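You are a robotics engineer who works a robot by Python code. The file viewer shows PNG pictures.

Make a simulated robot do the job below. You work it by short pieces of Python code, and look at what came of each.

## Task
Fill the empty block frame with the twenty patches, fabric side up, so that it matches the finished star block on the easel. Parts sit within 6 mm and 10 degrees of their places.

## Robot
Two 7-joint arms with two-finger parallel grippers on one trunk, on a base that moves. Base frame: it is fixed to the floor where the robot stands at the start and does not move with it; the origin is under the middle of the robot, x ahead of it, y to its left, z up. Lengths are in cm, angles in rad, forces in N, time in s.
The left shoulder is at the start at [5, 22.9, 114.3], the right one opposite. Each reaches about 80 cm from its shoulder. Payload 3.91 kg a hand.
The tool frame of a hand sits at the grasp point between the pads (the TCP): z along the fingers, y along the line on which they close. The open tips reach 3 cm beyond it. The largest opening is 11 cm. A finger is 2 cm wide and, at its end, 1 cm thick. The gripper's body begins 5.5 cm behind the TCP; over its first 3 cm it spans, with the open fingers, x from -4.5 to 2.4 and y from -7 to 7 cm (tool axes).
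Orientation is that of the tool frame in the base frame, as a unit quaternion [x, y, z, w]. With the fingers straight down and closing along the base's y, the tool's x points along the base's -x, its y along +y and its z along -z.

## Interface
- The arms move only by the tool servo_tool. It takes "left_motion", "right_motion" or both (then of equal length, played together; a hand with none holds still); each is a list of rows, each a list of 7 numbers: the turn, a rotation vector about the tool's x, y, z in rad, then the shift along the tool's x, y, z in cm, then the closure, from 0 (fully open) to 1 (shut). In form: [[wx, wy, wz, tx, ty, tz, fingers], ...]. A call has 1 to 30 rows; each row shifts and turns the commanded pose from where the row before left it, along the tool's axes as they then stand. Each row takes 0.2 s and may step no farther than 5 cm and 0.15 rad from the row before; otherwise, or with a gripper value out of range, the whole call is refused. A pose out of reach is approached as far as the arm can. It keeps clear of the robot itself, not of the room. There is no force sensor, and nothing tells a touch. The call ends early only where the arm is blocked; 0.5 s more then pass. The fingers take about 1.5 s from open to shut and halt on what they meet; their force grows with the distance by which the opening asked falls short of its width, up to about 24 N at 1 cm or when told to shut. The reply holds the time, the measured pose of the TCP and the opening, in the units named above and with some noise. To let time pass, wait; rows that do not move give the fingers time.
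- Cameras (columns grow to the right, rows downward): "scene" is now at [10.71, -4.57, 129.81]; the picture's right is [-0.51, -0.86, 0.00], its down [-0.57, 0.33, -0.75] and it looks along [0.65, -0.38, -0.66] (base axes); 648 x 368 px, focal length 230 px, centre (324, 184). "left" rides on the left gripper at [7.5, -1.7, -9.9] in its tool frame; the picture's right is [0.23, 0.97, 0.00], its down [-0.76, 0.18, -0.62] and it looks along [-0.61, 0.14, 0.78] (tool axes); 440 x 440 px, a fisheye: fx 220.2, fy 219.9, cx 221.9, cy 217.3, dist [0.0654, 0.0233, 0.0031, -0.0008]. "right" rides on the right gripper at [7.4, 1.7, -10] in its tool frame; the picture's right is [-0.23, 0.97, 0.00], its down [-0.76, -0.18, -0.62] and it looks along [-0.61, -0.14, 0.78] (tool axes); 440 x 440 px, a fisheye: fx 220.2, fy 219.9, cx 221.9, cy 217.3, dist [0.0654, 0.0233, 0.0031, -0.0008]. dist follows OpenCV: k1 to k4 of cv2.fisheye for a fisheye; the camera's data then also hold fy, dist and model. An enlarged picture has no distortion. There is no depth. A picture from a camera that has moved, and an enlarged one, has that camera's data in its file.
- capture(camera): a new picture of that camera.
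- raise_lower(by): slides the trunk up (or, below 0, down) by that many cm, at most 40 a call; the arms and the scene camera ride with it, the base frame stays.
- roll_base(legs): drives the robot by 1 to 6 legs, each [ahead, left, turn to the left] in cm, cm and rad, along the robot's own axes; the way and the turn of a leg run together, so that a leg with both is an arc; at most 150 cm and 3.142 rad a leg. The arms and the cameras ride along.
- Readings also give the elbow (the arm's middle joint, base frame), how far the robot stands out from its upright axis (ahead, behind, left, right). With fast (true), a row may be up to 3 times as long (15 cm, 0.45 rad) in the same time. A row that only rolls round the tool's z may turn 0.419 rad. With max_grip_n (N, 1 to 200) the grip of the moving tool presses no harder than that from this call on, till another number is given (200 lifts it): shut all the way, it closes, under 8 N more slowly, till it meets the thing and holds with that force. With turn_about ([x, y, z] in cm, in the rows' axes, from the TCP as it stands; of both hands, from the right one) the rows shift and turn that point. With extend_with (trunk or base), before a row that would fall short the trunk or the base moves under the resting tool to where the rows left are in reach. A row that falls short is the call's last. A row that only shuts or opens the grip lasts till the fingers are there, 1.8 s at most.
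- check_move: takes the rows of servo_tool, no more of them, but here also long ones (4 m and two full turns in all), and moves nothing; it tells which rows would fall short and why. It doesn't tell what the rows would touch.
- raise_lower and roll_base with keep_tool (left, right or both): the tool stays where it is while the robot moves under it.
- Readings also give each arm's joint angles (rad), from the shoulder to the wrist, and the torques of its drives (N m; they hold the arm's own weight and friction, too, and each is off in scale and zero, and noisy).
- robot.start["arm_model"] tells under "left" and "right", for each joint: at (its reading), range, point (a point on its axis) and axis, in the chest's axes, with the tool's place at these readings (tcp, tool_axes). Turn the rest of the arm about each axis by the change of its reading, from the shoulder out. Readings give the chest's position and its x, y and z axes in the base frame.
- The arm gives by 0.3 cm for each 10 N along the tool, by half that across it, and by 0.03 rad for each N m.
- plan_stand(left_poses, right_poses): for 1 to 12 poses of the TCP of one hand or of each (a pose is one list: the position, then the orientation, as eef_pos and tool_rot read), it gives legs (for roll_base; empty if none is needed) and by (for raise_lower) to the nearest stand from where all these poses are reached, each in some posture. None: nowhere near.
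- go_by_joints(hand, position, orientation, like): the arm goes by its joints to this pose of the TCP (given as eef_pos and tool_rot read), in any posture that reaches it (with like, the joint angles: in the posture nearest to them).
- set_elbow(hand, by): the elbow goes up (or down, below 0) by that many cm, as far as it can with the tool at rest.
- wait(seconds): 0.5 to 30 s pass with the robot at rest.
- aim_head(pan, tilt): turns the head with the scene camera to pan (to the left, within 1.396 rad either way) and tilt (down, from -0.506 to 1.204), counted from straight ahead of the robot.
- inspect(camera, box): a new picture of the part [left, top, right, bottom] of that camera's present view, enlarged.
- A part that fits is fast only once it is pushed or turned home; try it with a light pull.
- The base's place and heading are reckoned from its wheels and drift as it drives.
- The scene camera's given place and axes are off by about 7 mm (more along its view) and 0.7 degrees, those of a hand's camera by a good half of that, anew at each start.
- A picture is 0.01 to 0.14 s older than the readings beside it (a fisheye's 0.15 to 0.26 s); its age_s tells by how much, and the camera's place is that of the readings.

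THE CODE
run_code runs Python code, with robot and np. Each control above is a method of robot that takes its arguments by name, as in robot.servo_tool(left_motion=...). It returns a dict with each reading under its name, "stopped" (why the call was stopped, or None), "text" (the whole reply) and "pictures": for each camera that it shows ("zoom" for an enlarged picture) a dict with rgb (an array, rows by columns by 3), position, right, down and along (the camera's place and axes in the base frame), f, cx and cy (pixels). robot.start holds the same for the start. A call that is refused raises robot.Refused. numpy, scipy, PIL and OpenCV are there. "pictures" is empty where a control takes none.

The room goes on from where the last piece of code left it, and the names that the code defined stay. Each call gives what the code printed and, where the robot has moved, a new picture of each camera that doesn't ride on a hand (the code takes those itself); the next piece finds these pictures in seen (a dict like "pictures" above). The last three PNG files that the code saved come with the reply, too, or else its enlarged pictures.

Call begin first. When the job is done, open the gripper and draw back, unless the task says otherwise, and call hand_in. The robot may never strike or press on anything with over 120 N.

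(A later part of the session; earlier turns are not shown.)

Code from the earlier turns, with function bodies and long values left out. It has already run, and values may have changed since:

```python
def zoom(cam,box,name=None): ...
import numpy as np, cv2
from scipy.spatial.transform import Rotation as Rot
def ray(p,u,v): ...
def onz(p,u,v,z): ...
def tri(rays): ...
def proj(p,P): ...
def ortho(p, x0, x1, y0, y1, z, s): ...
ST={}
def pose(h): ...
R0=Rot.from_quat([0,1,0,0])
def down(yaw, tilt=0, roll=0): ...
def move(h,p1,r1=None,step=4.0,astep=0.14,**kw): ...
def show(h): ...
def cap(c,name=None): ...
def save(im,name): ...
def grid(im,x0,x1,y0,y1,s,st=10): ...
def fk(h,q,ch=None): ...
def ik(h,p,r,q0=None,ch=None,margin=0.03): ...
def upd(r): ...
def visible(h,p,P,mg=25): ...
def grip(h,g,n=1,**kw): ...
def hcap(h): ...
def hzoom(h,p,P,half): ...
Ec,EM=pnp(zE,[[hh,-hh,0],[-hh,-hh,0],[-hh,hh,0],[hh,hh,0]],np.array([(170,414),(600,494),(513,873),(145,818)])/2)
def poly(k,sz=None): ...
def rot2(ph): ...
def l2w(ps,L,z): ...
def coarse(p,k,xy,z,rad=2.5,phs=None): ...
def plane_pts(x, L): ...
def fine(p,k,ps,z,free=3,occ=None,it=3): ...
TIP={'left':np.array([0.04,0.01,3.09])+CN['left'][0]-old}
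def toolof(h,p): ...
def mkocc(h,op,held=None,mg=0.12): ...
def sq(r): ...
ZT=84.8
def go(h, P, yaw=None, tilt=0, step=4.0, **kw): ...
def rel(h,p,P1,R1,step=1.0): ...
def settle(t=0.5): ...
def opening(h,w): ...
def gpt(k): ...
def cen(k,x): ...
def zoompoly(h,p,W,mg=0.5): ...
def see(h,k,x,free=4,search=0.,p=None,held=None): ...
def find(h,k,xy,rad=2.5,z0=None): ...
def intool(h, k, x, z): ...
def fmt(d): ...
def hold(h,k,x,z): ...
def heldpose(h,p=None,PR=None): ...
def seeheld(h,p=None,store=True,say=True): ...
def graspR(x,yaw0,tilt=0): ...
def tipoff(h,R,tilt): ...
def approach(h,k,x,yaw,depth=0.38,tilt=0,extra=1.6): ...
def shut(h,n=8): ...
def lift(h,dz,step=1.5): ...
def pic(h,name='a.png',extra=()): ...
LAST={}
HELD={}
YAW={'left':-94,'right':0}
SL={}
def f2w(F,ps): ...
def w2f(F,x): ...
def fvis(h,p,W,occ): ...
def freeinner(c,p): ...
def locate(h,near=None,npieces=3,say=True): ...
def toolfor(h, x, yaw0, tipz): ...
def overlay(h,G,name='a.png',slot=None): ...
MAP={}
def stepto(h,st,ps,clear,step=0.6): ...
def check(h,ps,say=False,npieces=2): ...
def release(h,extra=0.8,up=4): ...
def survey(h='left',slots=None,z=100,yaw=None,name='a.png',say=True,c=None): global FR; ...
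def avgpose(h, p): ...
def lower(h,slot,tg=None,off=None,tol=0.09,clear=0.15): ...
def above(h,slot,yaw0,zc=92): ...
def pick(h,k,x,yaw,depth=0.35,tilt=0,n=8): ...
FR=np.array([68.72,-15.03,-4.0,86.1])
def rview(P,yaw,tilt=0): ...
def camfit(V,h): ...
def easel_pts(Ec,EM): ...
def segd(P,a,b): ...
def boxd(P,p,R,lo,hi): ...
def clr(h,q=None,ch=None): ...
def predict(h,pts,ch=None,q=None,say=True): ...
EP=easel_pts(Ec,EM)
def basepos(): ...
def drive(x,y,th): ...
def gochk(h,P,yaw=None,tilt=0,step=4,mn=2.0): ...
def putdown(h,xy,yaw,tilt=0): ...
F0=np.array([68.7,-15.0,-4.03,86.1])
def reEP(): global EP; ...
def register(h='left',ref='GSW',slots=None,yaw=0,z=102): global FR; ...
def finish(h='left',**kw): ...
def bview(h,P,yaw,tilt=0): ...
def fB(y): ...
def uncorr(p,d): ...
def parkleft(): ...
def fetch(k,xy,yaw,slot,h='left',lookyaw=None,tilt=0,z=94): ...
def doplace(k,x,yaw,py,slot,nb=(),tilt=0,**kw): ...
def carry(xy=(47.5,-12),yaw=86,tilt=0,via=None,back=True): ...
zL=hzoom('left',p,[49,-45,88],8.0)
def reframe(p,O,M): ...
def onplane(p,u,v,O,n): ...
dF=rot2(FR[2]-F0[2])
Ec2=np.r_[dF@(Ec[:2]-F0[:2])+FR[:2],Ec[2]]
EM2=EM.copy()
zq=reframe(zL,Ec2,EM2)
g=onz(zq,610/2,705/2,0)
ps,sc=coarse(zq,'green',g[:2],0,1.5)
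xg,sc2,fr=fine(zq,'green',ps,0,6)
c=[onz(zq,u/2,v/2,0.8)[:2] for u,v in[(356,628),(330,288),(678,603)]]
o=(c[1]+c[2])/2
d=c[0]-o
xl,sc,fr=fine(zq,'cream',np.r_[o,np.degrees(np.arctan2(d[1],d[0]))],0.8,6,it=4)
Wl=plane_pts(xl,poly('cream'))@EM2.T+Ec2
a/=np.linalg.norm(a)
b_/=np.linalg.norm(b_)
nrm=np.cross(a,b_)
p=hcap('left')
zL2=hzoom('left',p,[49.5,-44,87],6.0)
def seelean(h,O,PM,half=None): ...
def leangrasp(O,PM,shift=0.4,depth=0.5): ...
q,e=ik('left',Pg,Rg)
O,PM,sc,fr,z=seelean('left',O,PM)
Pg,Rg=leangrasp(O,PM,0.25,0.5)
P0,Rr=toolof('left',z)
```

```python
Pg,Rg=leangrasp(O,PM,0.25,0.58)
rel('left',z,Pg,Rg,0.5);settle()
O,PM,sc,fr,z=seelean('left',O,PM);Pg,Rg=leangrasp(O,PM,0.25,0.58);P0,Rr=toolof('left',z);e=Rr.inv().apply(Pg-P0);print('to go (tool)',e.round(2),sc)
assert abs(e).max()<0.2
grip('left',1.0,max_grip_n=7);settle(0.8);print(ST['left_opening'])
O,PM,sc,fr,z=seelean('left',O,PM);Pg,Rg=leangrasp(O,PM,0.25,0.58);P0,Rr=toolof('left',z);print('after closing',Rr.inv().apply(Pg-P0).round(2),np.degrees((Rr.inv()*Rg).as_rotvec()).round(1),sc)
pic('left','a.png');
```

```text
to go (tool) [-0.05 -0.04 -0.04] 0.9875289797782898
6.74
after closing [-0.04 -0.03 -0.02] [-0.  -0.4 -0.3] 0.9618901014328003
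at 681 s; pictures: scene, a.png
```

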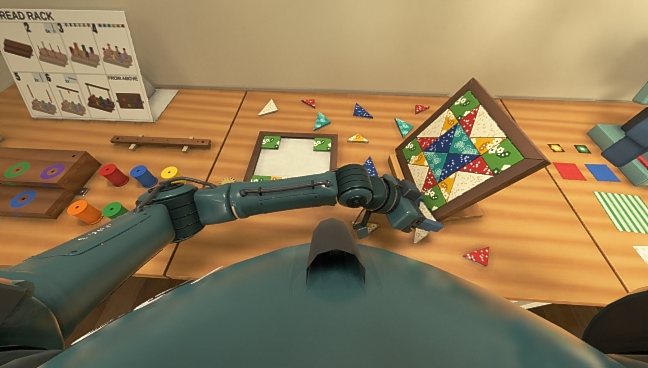

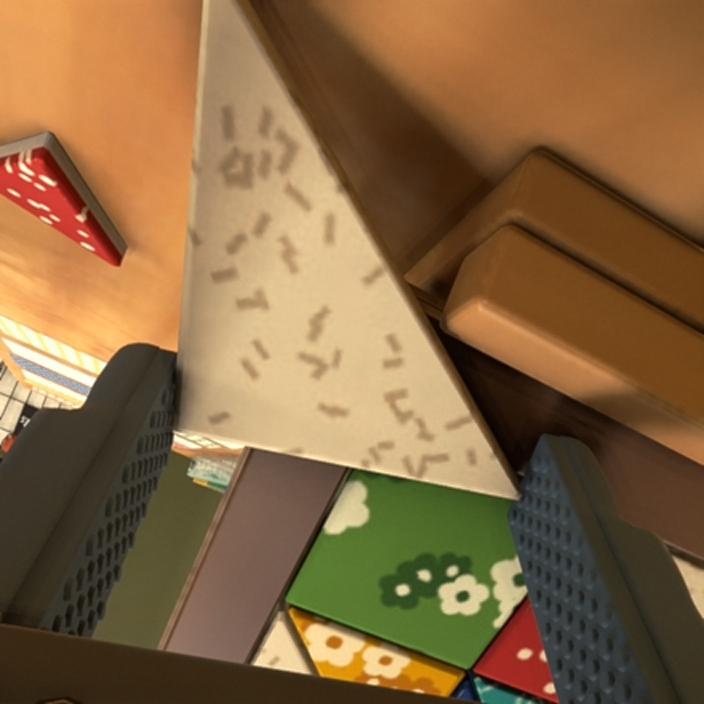

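```python
P0,Rr=toolof('left',z);HELD['left']=('cream',Rr.inv().apply(np.array([O,O+PM[:,0],O+PM[:,1]])-P0))
P,R=pose('left');move('left',P+PM[:,2]*2.5+PM[:,0]*1.0+[0,0,0.5],R,step=0.7);settle()
P,R=pose('left');T=HELD['left'][1];Wn=P+R.apply(T);a=Wn[1]-Wn[0];b_=Wn[2]-Wn[0]
O2,PM2,sc,fr,z=seelean('left',Wn[0],np.c_[a,b_,np.cross(a,b_)]);P0,Rr=toolof('left',z)
T2=Rr.inv().apply(np.array([O2,O2+PM2[:,0],O2+PM2[:,1]])-P0);print(sc,(T2-T).round(2),ST['left_opening'])
assert sc>0.9 and abs(T2-T).max()<0.3
HELD['left']=('cream',T2)
move('left',[47,-37,92],down(-80),step=1.0,astep=0.06);YAW['left']=-80;settle();show('left')
seeheld('left');pic('left','a.png');
```

```text
0.9620661735534668 [[-0.  0.  0.]
 [-0.  0.  0.]
 [-0.  0.  0.]] 6.74
left [ 46.93 -37.17  92.13] ypr [-80.3  -0.2   0.3] open 6.74 q [1.264, -0.131, -1.583, 1.613, 1.262, -1.609, 0.358]
  held x 1.41 y -1.66 depth 0.61 ang -135.18 ta 0.17 tb -0.16 sc 0.98 1.00 open 6.74
at 687 s; pictures: scene, a.png
```

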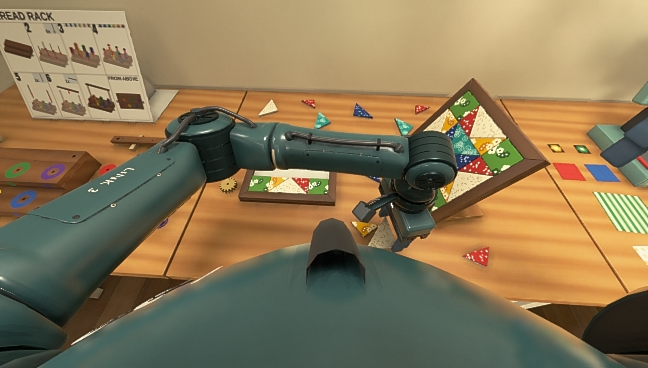

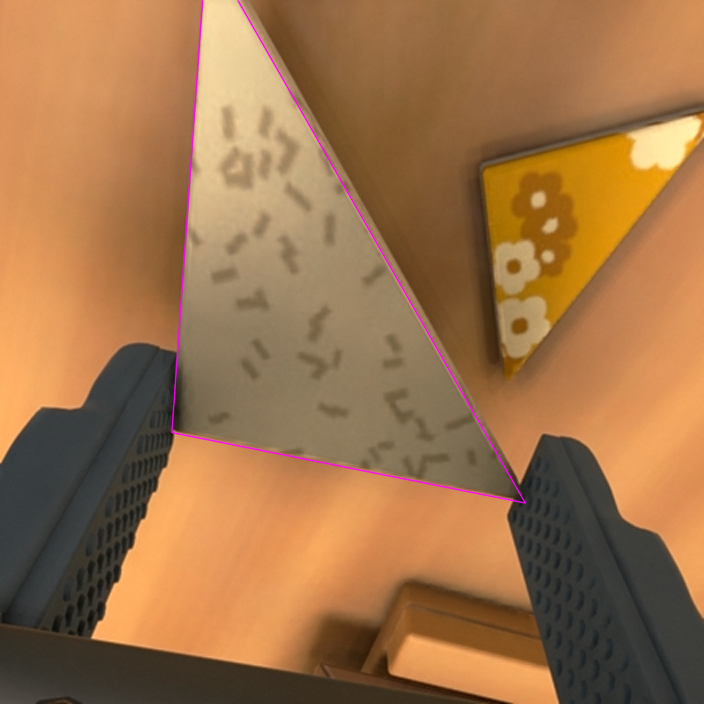

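```python
go('left',[47,-17,91],-70,step=2)
src_putdown=putdown
def putdown(h,xy,yaw,tilt=0,hi=8):
    k,T=HELD[h];R=down(yaw,tilt);c=R.apply(T[0]+poly(k).mean(0)[0]*(T[1]-T[0]))
    P=np.r_[np.array(xy)-c[:2],ZT-c[2]]
    print('  clear',gochk(h,P+[0,0,hi],yaw,tilt,3),gochk(h,P+[0,0,1.0],yaw,tilt,2));settle()
    for n in range(3):
        y,z=seeheld(h,say=False);zt=y[3]+avgpose(h,z)[2]-toolof(h,z)[0][2];print('  top above rest %.2f'%(zt-ZT))
        if zt-ZT<0.17: break
        lift(h,-(zt-ZT-0.06),0.4);settle()
    release(h,1.4,5);settle()
    x=see(h,k,np.r_[y[:3],ZT],4,search=0.7);print('  lies at',x[0][:4].round(2),round(x[1],2))
    return x[0]
xs=putdown('left',(47,-15),-70,hi=3)
x,yaw,py=fetch('cream',cen('cream',xs)[:2],-25,'CW')
doplace('cream',x,yaw,py,'CW',['GNW','GSW'])
```

```text
clear 23.6 22.7
  top above rest 1.04
  top above rest 0.12
  lies at [  47.62  -14.01 -114.69   84.81] 0.99
found cream [ 47.55 -13.95 245.29  84.59] 0.78 0.99 1.0
grasp yaw -25 place yaw -4
  to go [-0.13  0.14 -1.39] deg 0.4 sc 0.99 z 84.66
  to go [ 0.08  0.11 -0.74] deg 0.2 sc 0.98 z 84.57
  to go [ 0.07 -0.   -0.02] deg 0.3 sc 0.98 z 84.66
  held x -0.05 y -0.02 depth 0.31 ang -89.89 ta 0.51 tb 0.06 sc 0.97 1.00 open 4.8
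  held x -0.05 y -0.02 depth 0.31 ang -89.89 ta 0.52 tb 0.06 sc 0.97 1.00 open 4.8
left [69.38 -8.17 90.72] ypr [-4.1 -0.3 -0.1] open 4.8 q [1.257, 0.546, -1.401, 1.401, 1.304, -1.524, 0.787]
  held x -0.06 y -0.02 depth 0.30 ang -89.86 ta 0.74 tb 0.10 sc 0.96 1.00 open 4.8
  frame [ 69.   -15.33  -4.44  86.02] e 0.001 [(0, 1, 35, -0.001), (0, 2, 23, -0.0), (0, 3, 14, -0.001), (1, 3, 11, -0.001)]
    YS [0.   0.02 0.01 0.03]
    GSW [-0.    0.02  0.04 -0.02]
  off [-0.06 -0.13] 0.3 deg; tips 1.46 top 1.73 tilt 0.9 0.4 | F [ 69.   -15.33  -4.44  86.02] {'YS': [0.0, 0.02], 'GSW': [-0.0, 0.02]}
  off [ 0.07 -0.  ] -0.0 deg; tips 0.87 top 1.15 tilt 0.5 -0.0 | F [ 68.95 -15.28  -4.42  86.06] {'YS': [0.0, 0.02], 'GSW': [-0.0, 0.02]}
  off [0.   0.09] -0.0 deg; tips 0.23 top 0.52 tilt 0.4 -0.0 | F [ 69.01 -15.34  -4.46  86.05] {'YS': [0.0, 0.02], 'GSW': [-0.0, 0.02]}
  off [-0.   -0.06] -0.0 deg; tips 0.23 top 0.49 tilt 1.0 -0.0 | F [ 68.96 -15.44  -4.4   86.05] {'YS': [0.0, 0.02], 'GSW': [-0.0, 0.02]}
lined up: True
frame [ 68.88 -15.38  -4.33  86.17] e 0.011 301
   CW from nominal [-0.02 -0.08] -0.0 deg; moved [-0.02 -0.09]; dz -0.05 tilt -0.1 -0.1 sc 0.99 vis 1.00
   GNW from nominal [0.06 0.06] -0.1 deg; moved [ 0.02 -0.01]; dz -0.02 tilt -0.4 0.2 sc 1.00 vis 1.00
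   GSW from nominal [-0.01  0.02] -0.6 deg; moved [0.01 0.01]; dz 0.03 tilt -0.2 0.2 sc 1.00 vis 1.00
at 723 s; pictures: scene, b.png, a.png
```

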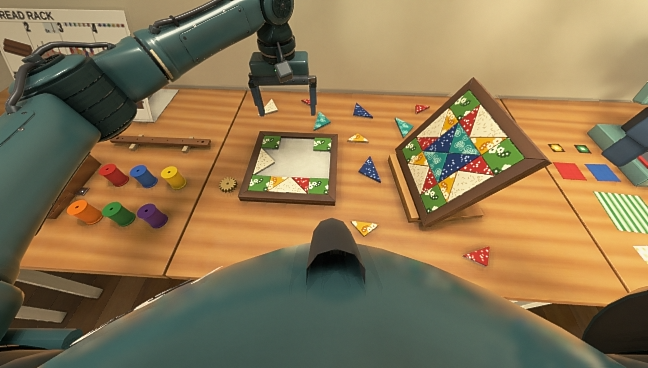

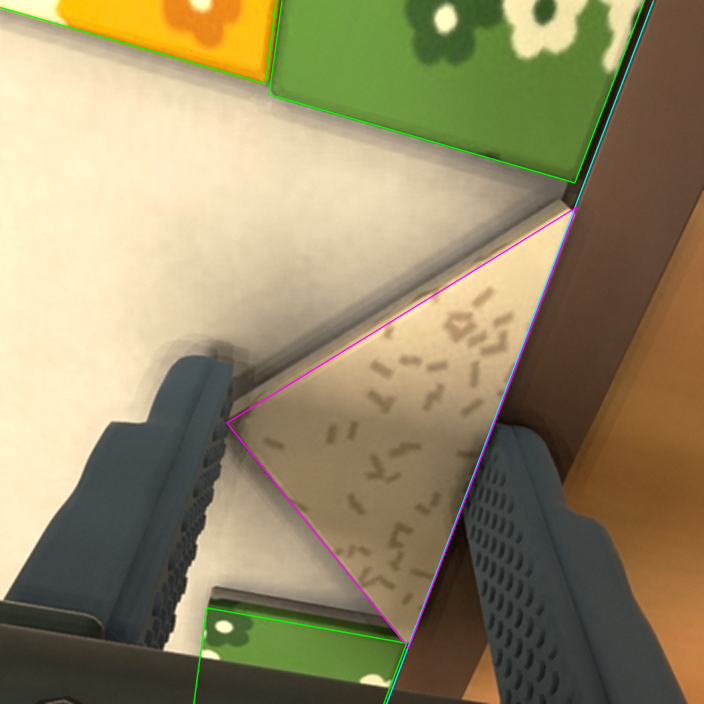

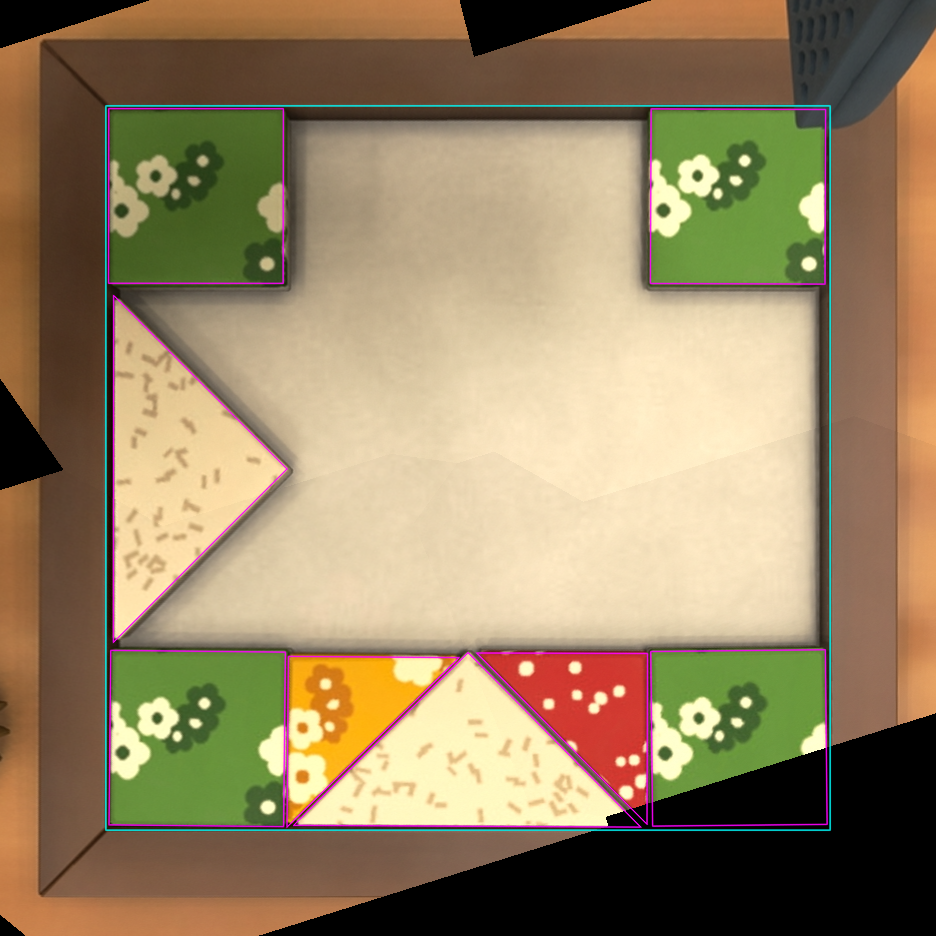

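```python
def bpoly(k):
    P=poly(k)
    if k=='green': return P
    out=[]
    for i,c in enumerate((0.03,0.08,0.08)):
        for j in(-1,1):
            e=P[(i+j)%3]-P[i];out.append(P[i]+c*e/np.linalg.norm(e))
    return np.array(out)
def sep(A,Bq):
    best=-99
    for P,Q in((A,Bq),(Bq,A)):
        E=np.roll(P,-1,0)-P;N=np.c_[E[:,1],-E[:,0]]/np.linalg.norm(E,axis=1)[:,None]
        best=max(best,(np.einsum('ijk,ik->ij',Q[None]-P[:,None],N)).min(1).max())
    return best
def gaps(slot,ps):
    A=l2w(ps,bpoly(SL[slot][0]),0)[:,:2];g={'rim':10.04-abs(A).max()}
    for s,q in MAP.items():
        if s!=slot: g[s]=sep(A,l2w(q,bpoly(SL[s][0]),0)[:,:2])
    return g
def entry(slot,tg=None,want=0.25,R=0.7):
    tg=SL[slot][1] if tg is None else tg;best=(-9,None)
    near=[s for s,v in gaps(slot,tg).items() if v<1.6 and s!='rim'];Q={s:l2w(MAP[s],bpoly(SL[s][0]),0)[:,:2] for s in near}
    A0=l2w(tg,bpoly(SL[slot][0]),0)[:,:2]
    for dx in np.arange(-R,R+.01,.025):
        for dy in np.arange(-R,R+.01,.025):
            A=A0+[dx,dy];m=min([10.04-abs(A).max()]+[sep(A,q) for q in Q.values()]);sc=min(m,want)-0.05*np.hypot(dx,dy)
            if sc>best[0]: best=(sc,np.array([dx,dy]))
    f=lambda ps:{s:round(float(v),2) for s,v in gaps(slot,ps).items() if v<0.6}
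    print('entry offset',best[1].round(2),f(tg+np.r_[best[1],0]),'| final',f(tg));return best[1]
def doplace(k,x,yaw,py,slot,nb=(),tg=None,depth=0.38,**kw):
    off=entry(slot,tg)
    pick('left',k,x,yaw,depth=depth)
    above('left',slot,py);show('left')
    ok=lower('left',slot,tg=tg,off=off,**kw);print('lined up:',ok);overlay('left',LAST['F'],'b.png')
    if ok: finish(slots=[slot,*nb])
    return ok
x,yaw,py=fetch('yellow',(49.9,-33),-100,'YW')
doplace('yellow',x,yaw,py,'YW',['CW','GNW'])
```

```text
found yellow [ 51.22 -33.13 170.92  84.75] 0.96 1.0 1.0
grasp yaw -99 place yaw 41
entry offset [-0.12 -0.42] {'rim': 0.55, 'GNW': 0.26, 'CW': 0.26} | final {'rim': 0.13, 'GNW': 0.13, 'CW': 0.05}
  to go [ 0.11  0.26 -1.6 ] deg 0.4 sc 1.00 z 84.75
  to go [-0.21 -0.12 -0.62] deg 0.3 sc 0.99 z 84.73
  to go [ 0.02  0.12 -0.02] deg 0.2 sc 0.99 z 84.67
  held x 0.11 y -0.01 depth 0.34 ang -90.00 ta 0.64 tb -0.13 sc 0.99 1.00 open 3.31
  held x 0.11 y -0.02 depth 0.34 ang -89.98 ta 0.65 tb -0.07 sc 0.99 1.00 open 3.31
left [73.19 -9.51 90.66] ypr [40.3 -0.1 -0.4] open 3.31 q [1.251, 0.419, -1.33, 1.178, 1.262, -1.548, 1.45]
  held x 0.11 y -0.02 depth 0.34 ang -89.96 ta 0.57 tb -0.23 sc 0.99 1.00 open 3.31
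  frame [ 68.99 -15.32  -4.32  86.18] e 0.001 [(0, 0, 46, 0.001), (0, 1, 46, 0.0), (0, 2, 40, 0.0), (1, 0, 28, 0.014)]
    YS [ 0.02 -0.    0.    0.01]
    GSW [-0.01  0.01  0.04 -0.02]
  off [-0.09  0.11] -0.3 deg; tips 1.61 top 1.92 tilt 1.0 -0.2 | F [ 68.99 -15.32  -4.32  86.18] {'YS': [0.02, -0.0], 'GSW': [-0.01, 0.01]}
  off [-0.09 -0.07] 0.2 deg; tips 0.78 top 1.10 tilt 0.7 -0.6 | F [ 69.06 -15.25  -4.33  86.12] {'YS': [0.01, -0.0], 'GSW': [-0.01, 0.0]}
  off [ 0.03 -0.11] 0.2 deg; tips 0.22 top 0.53 tilt 0.4 -0.1 | F [ 69.   -15.43  -4.25  86.17] {'YS': [0.01, 0.01], 'GSW': [-0.02, 0.01]}
  off [0.1  0.01] -0.2 deg; tips 0.21 top 0.54 tilt 0.6 -0.0 | F [ 68.96 -15.32  -4.44  86.14] {'GSW': [0.01, 0.0], 'YS': [0.03, -0.0]}
  off [-0.02 -0.07] -0.3 deg; tips 0.32 top 0.62 tilt 0.4 -0.2 | F [ 69.04 -15.37  -4.37  86.06] {'GSW': [-0.01, 0.01], 'YS': [0.01, 0.0]}
  off [-0.03  0.02] 0.2 deg; tips 0.10 top 0.41 tilt 0.7 -0.0 | F [ 68.93 -15.4   -4.32  86.12] {'GSW': [-0.02, 0.01], 'YS': [0.01, 0.0]}
lined up: True
frame [ 69.03 -15.31  -4.39  86.07] e 0.011 301
   YW from nominal [0.07 0.14] 0.3 deg; moved [ 0.03 -0.03]; dz 0.04 tilt 0.2 0.1 sc 1.00 vis 1.00
   CW from nominal [-0.04 -0.06] 0.0 deg; moved [-0.02  0.01]; dz -0.04 tilt -0.0 0.1 sc 0.99 vis 1.00
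   GNW from nominal [0.07 0.07] -0.1 deg; moved [0.01 0.01]; dz 0.02 tilt -0.2 0.1 sc 1.00 vis 1.00
at 758 s; pictures: scene, b.png, a.png
```

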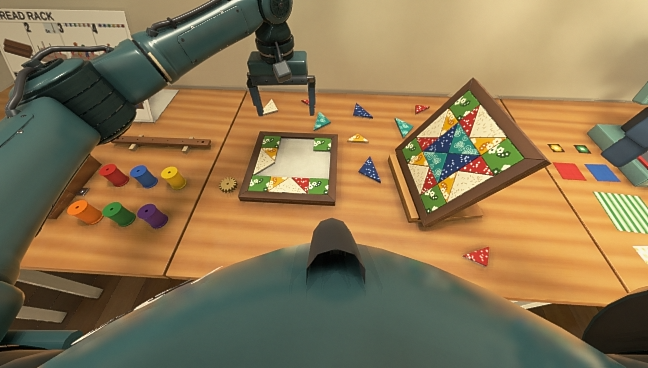

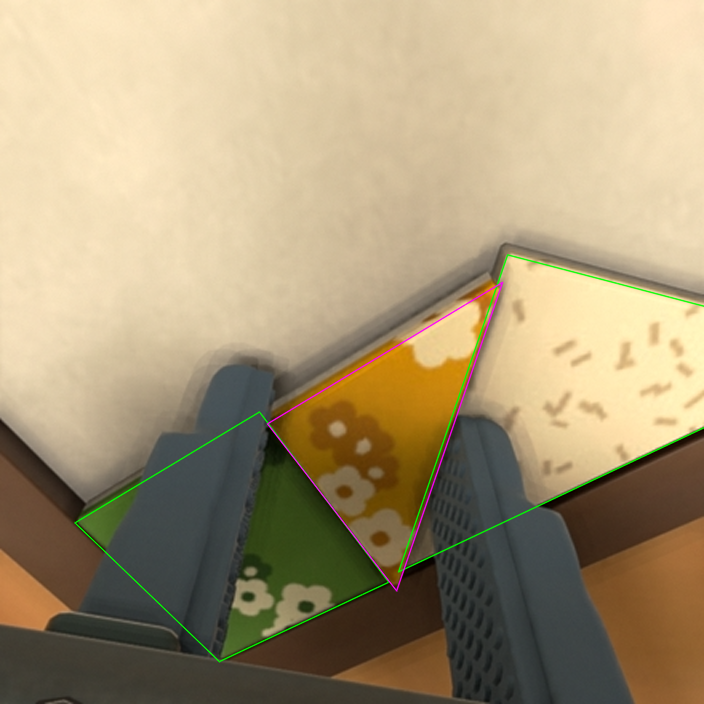

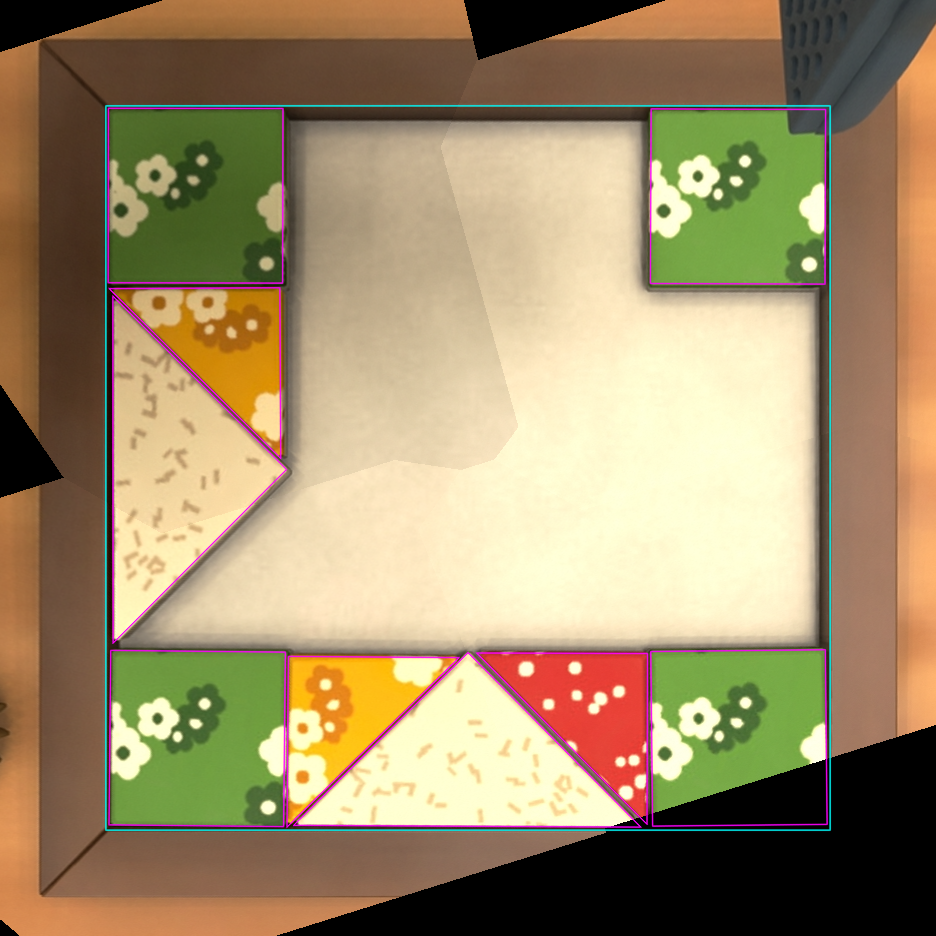

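```python
parkleft()
print(gochk('right',[50,-56,118],10))
drive(22,-46,0.0);show('right')
upd(robot.raise_lower(by=-2))
print(gochk('right',[70,-78,112],5),gochk('right',[83,-70,100],5));settle()
xa=find('right','cream',(82.5,-63))
xy_=find('right','yellow',(71.3,-70.7)) if visible('right',hcap('right'),[71.3,-70.7,ZT]) else None
p=hcap('right')
B=(60,100,-86,-44);im,_=ortho(p,*B,ZT,20);save(grid(im,*B,20,5),'a.png')
# easel's top far corner, seen from here and from the head
zz=hzoom('right',p,[74.5,-57,106],4) if visible('right',p,[74.5,-57,106],5) else None
sc_=cap('scene');z=zoom('scene',[330,60,440,130]);im=z['rgb'].copy()
for uv in proj(z,EP[EP[:,2]>105]): cv2.circle(im,(int(uv[0]),int(uv[1])),2,(255,0,255),-1)
save(im,'b.png')
```

```text
8.0
base [ 2.179e+01 -4.538e+01 -1.700e-02] chest z 119.53
right [ 55.09 -78.18 118.1 ] ypr [ 9.8 -0.2 -0.2] open 10.99 q [2.519, 1.225, -2.04, 2.047, 2.033, -1.819, 0.613]
14.7 6.7
found cream [ 82.61 -64.94  99.72  84.79] 0.9 1.0 1.0
at 769 s; pictures: scene, a.png, b.png
```

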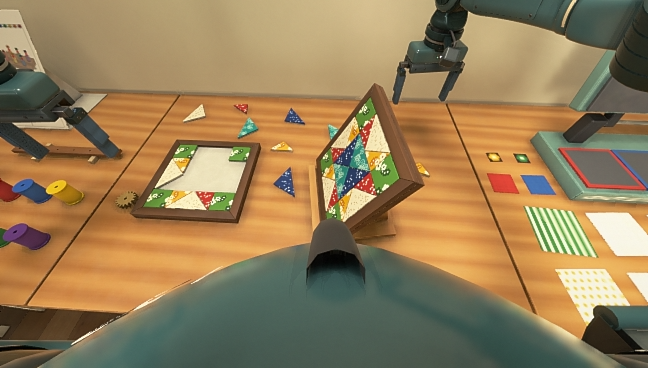

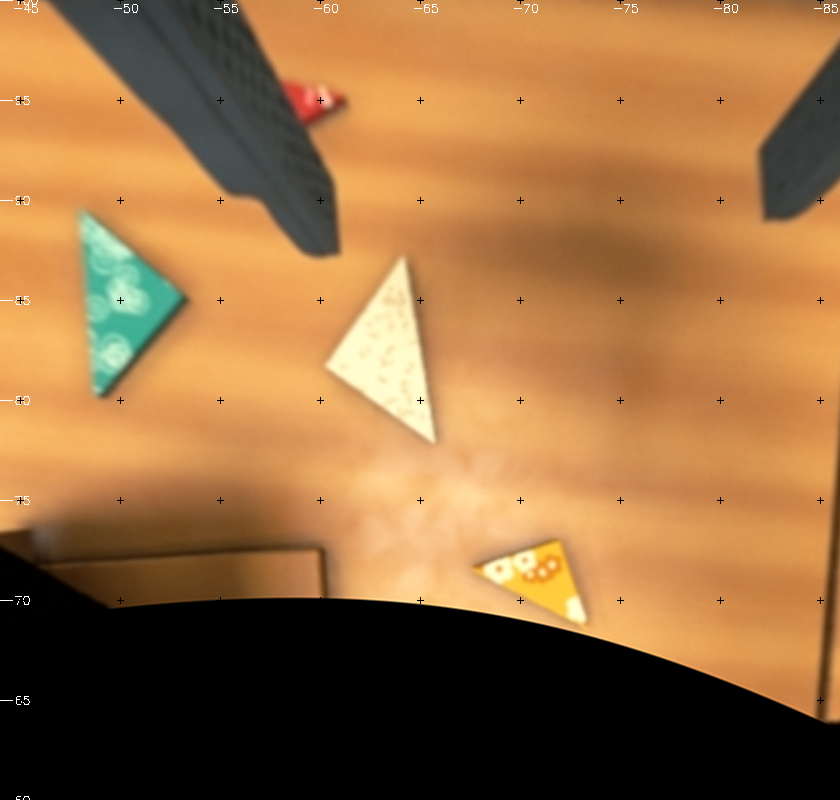

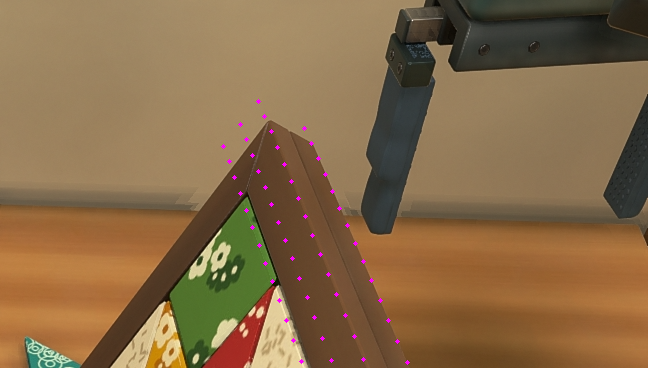

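```python
show('right');print(ST['right_elbow'])
print(gochk('right',[82,-73,98],5),gochk('right',[82,-73,96],190));show('right')
print(gochk('right',[82.2,-62.6,92],190,step=2,mn=1.5),clr('right'));settle()
pick('right','cream',xa,190,depth=0.66,n=10);print(clr('right'));show('right')
pic('right','a.png');
```

```text
right [ 83.17 -70.14  99.86] ypr [ 4.9  0.  -0.1] open 10.99 q [1.784, 0.384, -2.047, 0.864, 1.981, -1.412, 0.29]
[55.1, -79.08, 122.79]
7.6 7.8
right [ 81.96 -72.86  96.17] ypr [-170.    -0.2   -0.2] open 10.99 q [1.665, 0.508, -1.864, 0.958, 1.789, -1.419, -2.92]
1.8 {'upper': 12.2, 'fore': 4.1, 'wrist': 3.2, 'body': 1.8, 'cam': 8.6, 'fing': 6.8}
  to go [-0.02  0.13 -1.62] deg 0.5 sc 0.98 z 84.65
  to go [-0.    0.11 -0.88] deg 0.4 sc 0.97 z 84.77
  to go [-0.12 -0.13 -0.11] deg 0.3 sc 0.97 z 84.69
  to go [ 0.08 -0.01 -0.02] deg 0.4 sc 0.97 z 84.72
  held x 0.05 y -0.02 depth 0.60 ang -89.70 ta -0.07 tb 0.15 sc 0.94 1.00 open 4.82
  held x 0.05 y -0.02 depth 0.60 ang -89.70 ta -0.08 tb 0.15 sc 0.94 1.00 open 4.82
{'upper': 11.1, 'fore': 2.4, 'wrist': 3.0, 'body': 2.1, 'cam': 8.6, 'fing': 6.9}
right [ 82.01 -62.54  89.06] ypr [-1.699e+02 -1.000e-01  2.000e-01] open 4.82 q [1.518, 0.278, -1.861, 0.867, 1.73, -1.309, -2.765]
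at 789 s; pictures: scene, a.png
```

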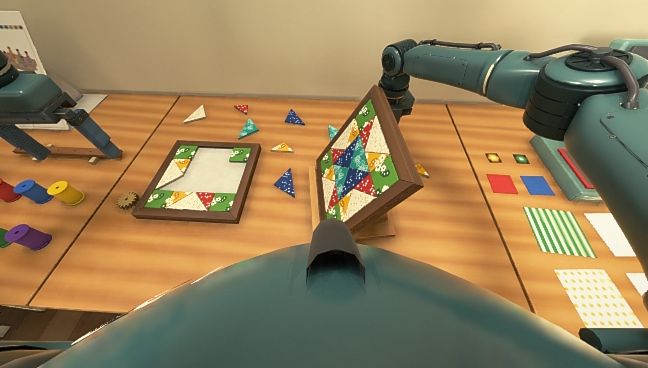

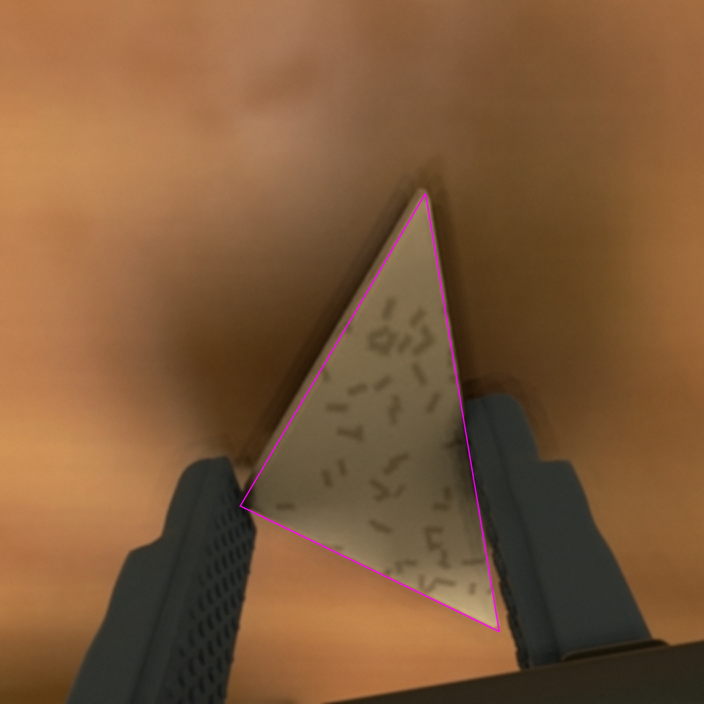

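```python
def carry(xy=(47.5,-12),yaw=86,back=True):
    P=pose('right')[0];b=basepos();T0=HELD['right'][1].copy()
    print(gochk('right',[b[0]+38,min(P[1],-76),100],25,step=3),gochk('right',[b[0]+36,min(P[1],-76),114],25,step=3))
    if ST['chest position'][2]<118: upd(robot.raise_lower(by=119.3-ST['chest position'][2]))
    print(gochk('right',[b[0]+37,b[1]-27,116],30,step=3));settle();seeheld('right')
    if abs(HELD['right'][1]-T0).max()>0.08: raise RuntimeError('creeping in the grip')
    drive(16,-22,-0.025);settle();seeheld('right')
    print(gochk('right',[48,-30,116],60,step=3),gochk('right',[xy[0],xy[1]-1,108],yaw,step=3))
    x=putdown('right',xy,yaw)
    if back: print(gochk('right',[47,-14,110],70),gochk('right',[48,-30,117],45),gochk('right',[50,-55,117],10))
    return x
print(gochk('right',[80.5,-74,91],185,step=2,mn=1.5),gochk('right',[79,-76,92],25));settle();seeheld('right')
xs=carry()
register(slots=[])
x,yaw,py=fetch('cream',cen('cream',xs)[:2],-94,'CE')
```

```text
5.5 9.5
  held x 0.06 y -0.02 depth 0.62 ang -89.67 ta 0.24 tb 0.12 sc 0.96 1.00 open 4.82
8.2 9.5
10.6
  held x 0.05 y -0.02 depth 0.60 ang -89.67 ta 0.39 tb 0.29 sc 0.93 1.00 open 4.82
base [ 1.611e+01 -2.190e+01 -1.800e-02] chest z 119.43
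  held x 0.05 y -0.02 depth 0.60 ang -89.67 ta 0.32 tb 0.28 sc 0.94 1.00 open 4.82
10.8 21.8
  clear 19.9 18.4
  top above rest 1.00
  top above rest 0.17
  lies at [ 45.68 -12.17  -4.29  84.75] 0.99
18.9 21.2 7.0
found green [ 62.23  -7.34 354.99  86.16] 0.97 1.0 1.0
frame shift [ 0.11 -0.12] -0.05
frame [ 69.16 -15.49  -4.52  86.01] e 0.012 304
found cream [ 45.6  -12.18 356.    84.67] 0.84 0.99 1.0
grasp yaw -94 place yaw -5
at 830 s; pictures: scene, a.png
```

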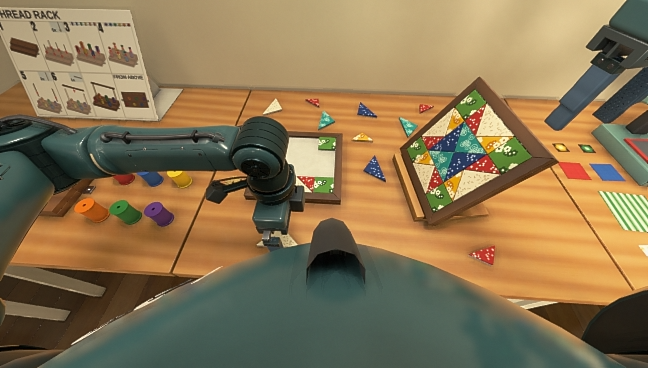

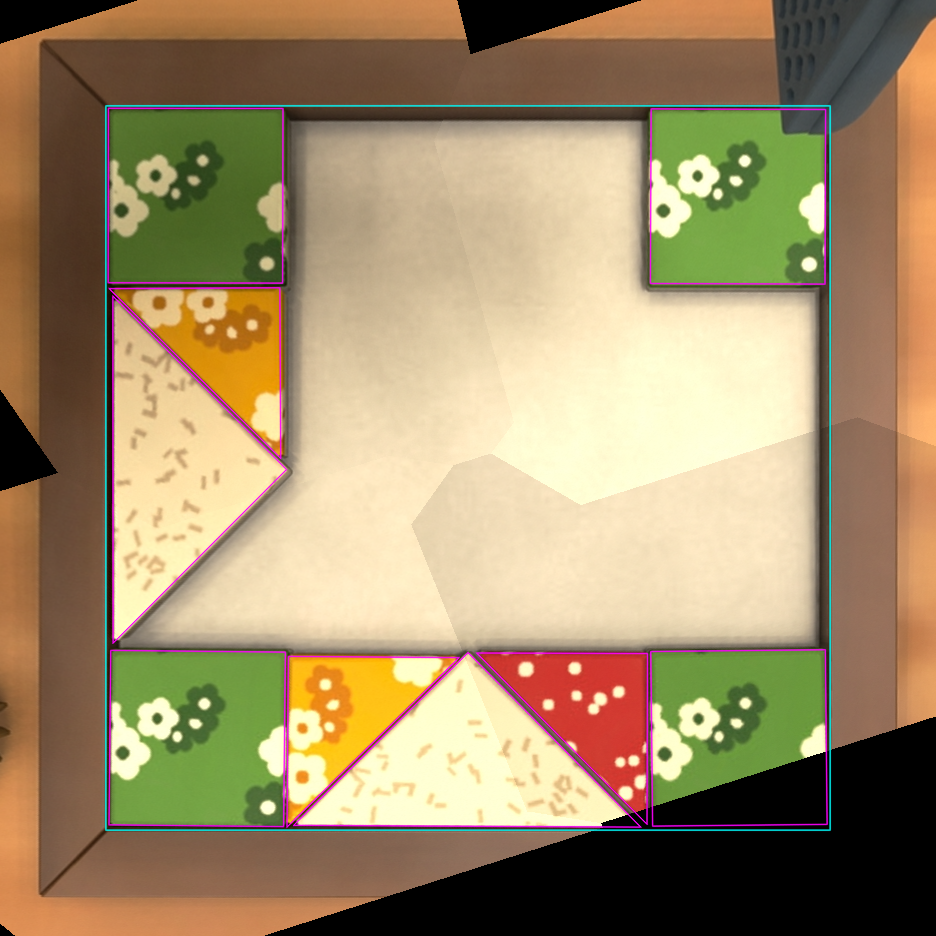

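```python
tg=SL['CE'][1]+[0,-0.04,0]
doplace('cream',x,yaw,py,'CE',['GNE','GSE'],tg=tg,depth=0.4)
```

```text
entry offset [0.   0.25] {'rim': 0.26, 'GNE': 0.35, 'GSE': 0.29} | final {'rim': 0.01, 'GNE': 0.35, 'GSE': 0.29}
  to go [ 0.13  0.07 -1.38] deg 0.1 sc 0.98 z 84.65
  to go [ 0.01 -0.06 -0.71] deg 0.0 sc 0.97 z 84.72
  to go [-0.   -0.05  0.  ] deg 0.0 sc 0.96 z 84.70
  held x -0.07 y -0.01 depth 0.38 ang 90.00 ta -0.02 tb -0.24 sc 0.95 1.00 open 4.78
  held x -0.06 y -0.01 depth 0.39 ang 90.01 ta -0.07 tb -0.16 sc 0.94 1.00 open 4.78
left [ 68.7  -23.03  90.8 ] ypr [-4.7 -0.1  0. ] open 4.78 q [1.244, 0.103, -1.361, 1.129, 1.199, -1.583, 0.929]
  held x -0.07 y -0.01 depth 0.39 ang 90.01 ta 0.09 tb -0.21 sc 0.97 1.00 open 4.78
  frame [ 69.04 -15.43  -4.54  86.13] e 0.012 [(0, 1, 50, 0.012), (0, 2, 62, 0.001), (0, 3, 32, 0.001)]
    RS [-0.01 -0.02  0.04  0.  ]
    GSE [-0.   -0.01  0.04 -0.01]
    CS [-0.02  0.    0.07 -0.05]
  off [ 0.14 -0.21] -0.0 deg; tips 1.56 top 1.94 tilt 0.2 -0.3 | F [ 69.04 -15.43  -4.54  86.13] {'RS': [-0.01, -0.02], 'GSE': [-0.0, -0.01], 'CS': [-0.02, 0.0]}
  off [0.  0.1] 0.0 deg; tips 0.59 top 0.97 tilt 0.2 -0.3 | F [ 69.13 -15.49  -4.58  86.22] {'RS': [-0.02, -0.02], 'GSE': [-0.01, -0.01]}
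  off [0.02 0.01] 0.0 deg; tips 0.22 top 0.63 tilt -0.3 0.2 | F [ 69.02 -15.49  -4.56  86.22] {'RS': [-0.01, -0.02], 'GSE': [-0.0, -0.01]}
  off [0.05 0.05] 0.1 deg; tips 0.18 top 0.56 tilt 0.3 -0.2 | F [ 69.12 -15.43  -4.63  86.16] {'RS': [-0.01, -0.03], 'GSE': [-0.0, -0.02]}
lined up: True
frame [ 69.17 -15.57  -4.4   86.09] e 0.001 259
   CE from nominal [0.02 0.01] -0.1 deg; moved [-0.03  0.06]; dz -0.04 tilt -0.1 0.2 sc 0.99 vis 1.00
   GNE from nominal [0.06 0.01] -0.2 deg; moved [0.01 0.02]; dz 0.05 tilt 0.1 -0.0 sc 1.00 vis 0.94
   GSE from nominal [-0.   -0.02] 0.6 deg; moved [-0.    0.01]; dz 0.06 tilt -0.0 0.4 sc 1.00 vis 0.69
at 854 s; pictures: scene, b.png, a.png
```

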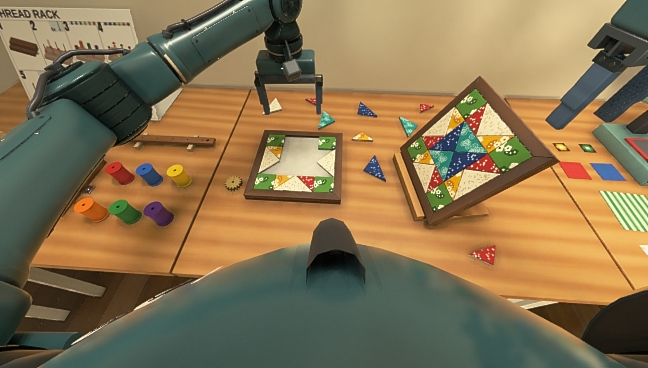

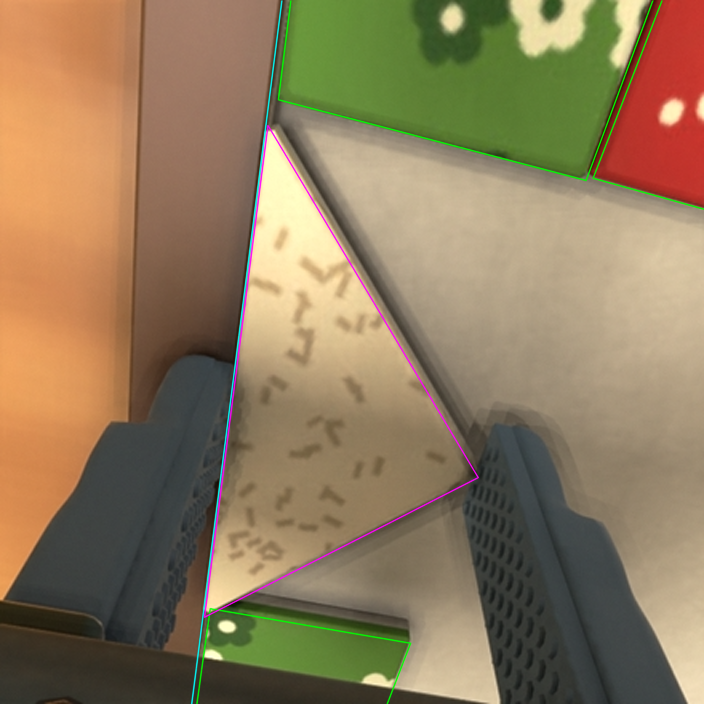

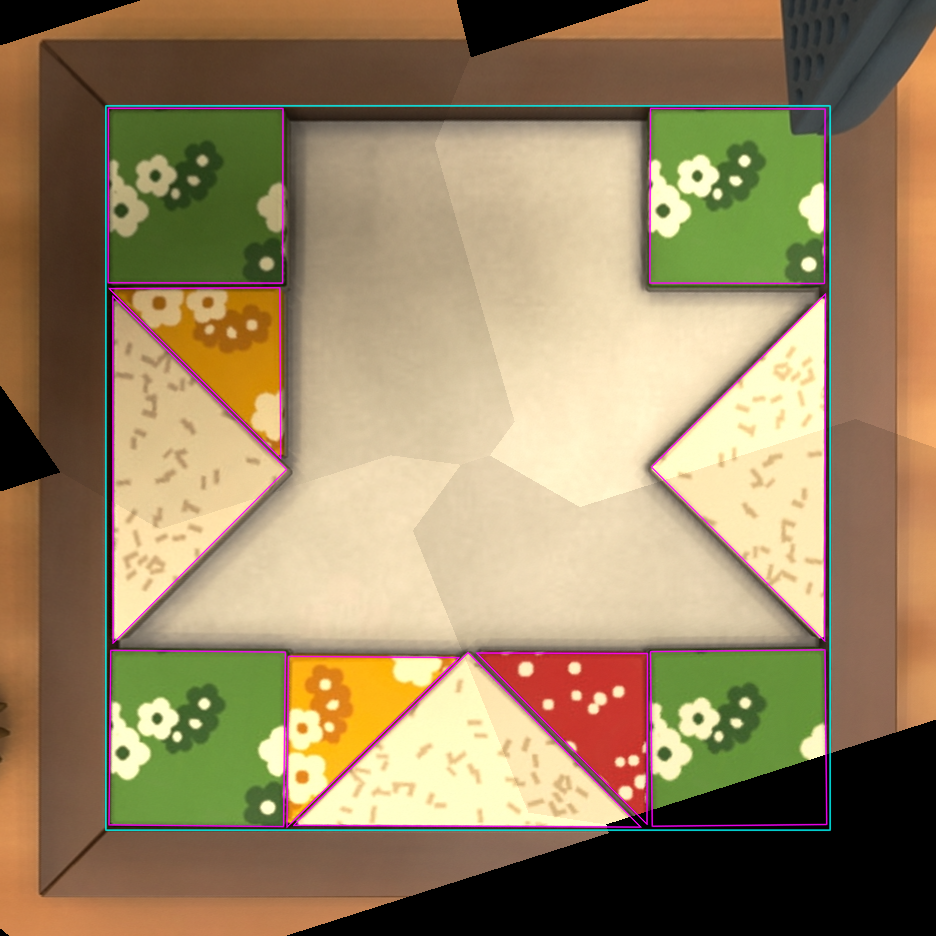

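```python
parkleft()
show('right')
print(gochk('right',[42,-70,116],0),gochk('right',[43,-66,100],0));settle();show('right');print(ST['right_elbow'])
xr=find('right','red',(42.7,-58))
g=l2w(xr,gpt('red'),87.4);print(g)
for yaw in(xr[2]-270,xr[2]-90):
    for t in(0,15,-15): 
        R=down(yaw,t);P=l2w(xr,gpt('red'),84.3)-R.apply(TIP['right']);predict('right',[(P,yaw,t),(P+[0,0,3],yaw,t)])
```

```text
right [ 50.25 -54.74 117.11] ypr [10.   0.4 -0.2] open 6.15 q [2.334, 1.243, -1.868, 2.044, 1.984, -1.848, 0.628]
!! right hand out of reach, approached as far as the arm can: row 3 (row 3: joint 1, 6 at its end (1 is at the shoulder); short by 1.1 cm and 0.017 rad)
Traceback (most recent call last):
  File "code78", line 4, in <module>
    print(gochk('right',[42,-70,116],0),gochk('right',[43,-66,100],0));settle();show('right');print(ST['right_elbow'])
          ~~~~~^^^^^^^^^^^^^^^^^^^^^^^^
  File "code49", line 9, in gochk
    go(h,P,yaw,tilt,step);return min(worst,min(clr(h).values()))
    ~~^^^^^^^^^^^^^^^^^^^
RuntimeError: move ended early
at 860 s; pictures: scene
```

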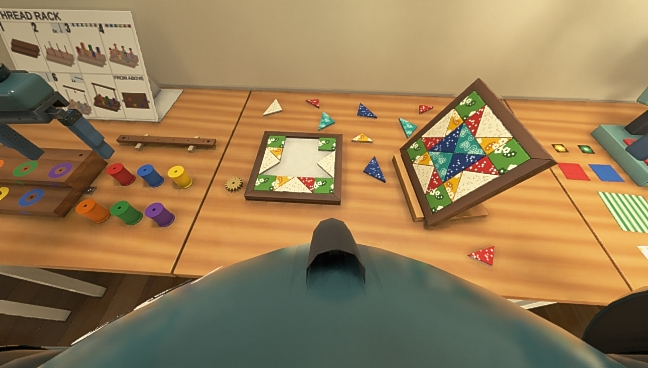

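```python
show('right');print(ST['right_elbow'])
print(gochk('right',[48,-72,108],0),gochk('right',[44,-68,98],0));settle();show('right');print(ST['right_elbow'])
xr=find('right','red',(42.7,-58))
g=l2w(xr,gpt('red'),87.4);print(g)
for yaw in(xr[2]-270,xr[2]-90):
    for t in(0,15,-15): 
        R=down(yaw,t);P=l2w(xr,gpt('red'),84.3)-R.apply(TIP['right']);predict('right',[(P,yaw,t),(P+[0,0,3],yaw,t)])
```

```text
right [ 45.71 -62.82 116.48] ypr [ 4.6 -0.1 -0. ] open 6.15 q [2.601, 1.539, -2.058, 2.077, 1.881, -2.023, 0.503]
[22.27, -75.96, 121.82]
4.9 1.9
right [ 44.09 -67.86  98.01] ypr [0. 0. 0.] open 6.15 q [2.133, 1.84, -2.126, 2.136, 1.447, -1.641, 0.314]
[14.86, -75.6, 115.1]
found red [ 44.24 -56.6  195.9   84.82] 0.99 1.0 1.0
[ 42.64800498 -57.05852028  87.4       ]
[ 42.6 -57.   87.4] -74.10231904431288 [0] err 0.0 [ 1.81  1.53 -2.36  2.31  1.18 -1.16  2.13] elbow [ 23. -76. 119.] {'upper': 24.6, 'fore': 2.2, 'wrist': 2.1, 'body': 0.3, 'cam': 3.6, 'fing': 3.3}
[ 42.6 -57.   90.4] -74.10231904431288 [0] err 0.0 [ 1.87  1.59 -2.3   2.36  1.25 -1.27  2.09] elbow [ 21. -76. 119.] {'upper': 25.3, 'fore': 2.6, 'wrist': 2.1, 'body': 0.0, 'cam': 3.6, 'fing': 2.9}
[ 42.9 -57.8  87.3] -74.10231904431288 [15] err 0.0 [ 1.91  1.61 -2.42  2.15  1.54 -1.09  1.76] elbow [ 21. -76. 118.] {'upper': 25.6, 'fore': 1.2, 'wrist': 1.2, 'body': 0.3, 'cam': 2.5, 'fing': 3.9}
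[ 42.9 -57.8  90.3] -74.10231904431288 [15] err 0.0 [ 1.95  1.68 -2.34  2.2   1.57 -1.22  1.77] elbow [ 19. -76. 118.] {'upper': 26.1, 'fore': 1.8, 'wrist': 1.2, 'body': 0.0, 'cam': 2.7, 'fing': 3.2}
[ 42.4 -56.2  87.3] -74.10231904431288 [-15] err 0.0 [ 1.57  1.37 -2.22  2.41  0.89 -1.36  2.48] elbow [ 28. -75. 119.] {'upper': 22.0, 'fore': 4.8, 'wrist': 2.8, 'body': 0.3, 'cam': 4.2, 'fing': 3.3}
[ 42.4 -56.2  90.3] -74.10231904431288 [-15] err 0.0 [ 1.64  1.42 -2.17  2.46  0.97 -1.44  2.42] elbow [ 26. -76. 119.] {'upper': 23.0, 'fore': 5.7, 'wrist': 2.8, 'body': 0.2, 'cam': 4.2, 'fing': 2.9}
[ 42.6 -57.1  87.4] 105.89768095568712 [0] err 0.0 [ 1.85  1.53 -2.4   2.31  1.18 -1.16 -1.01] elbow [ 23. -76. 119.] {'upper': 24.7, 'fore': 2.1, 'wrist': 2.1, 'body': 0.4, 'cam': 2.5, 'fing': 3.4}
[ 42.6 -57.1  90.4] 105.89768095568712 [0] err 0.0 [ 1.91  1.59 -2.34  2.35  1.25 -1.28 -1.05] elbow [ 21. -76. 119.] {'upper': 25.3, 'fore': 2.6, 'wrist': 2.1, 'body': 0.0, 'cam': 2.2, 'fing': 2.9}
[ 42.4 -56.3  87.3] 105.89768095568712 [15] err 0.0 [ 1.79  1.33 -2.45  2.41  0.9  -1.31 -0.63] elbow [ 29. -75. 120.] {'upper': 21.8, 'fore': 4.8, 'wrist': 2.8, 'body': 0.5, 'cam': 2.2, 'fing': 3.3}
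[ 42.4 -56.3  90.3] 105.89768095568712 [15] err 0.0 [ 1.87  1.39 -2.41  2.46  0.98 -1.39 -0.69] elbow [ 27. -75. 120.] {'upper': 22.9, 'fore': 5.7, 'wrist': 2.8, 'body': 0.4, 'cam': 2.2, 'fing': 2.9}
[ 42.9 -57.9  87.3] 105.89768095568712 [-15] err 0.0 [ 1.9   1.61 -2.42  2.15  1.54 -1.09 -1.38] elbow [ 21. -76. 118.] {'upper': 25.6, 'fore': 1.2, 'wrist': 1.2, 'body': 0.3, 'cam': 4.2, 'fing': 3.9}
[ 42.9 -57.9  90.3] 105.89768095568712 [-15] err 0.0 [ 1.95  1.68 -2.34  2.2   1.57 -1.22 -1.38] elbow [ 19. -76. 118.] {'upper': 26.1, 'fore': 1.8, 'wrist': 1.2, 'body': 0.0, 'cam': 3.0, 'fing': 3.2}
at 864 s; pictures: scene, 1958_zoom.png, 1959_zoom.png
```

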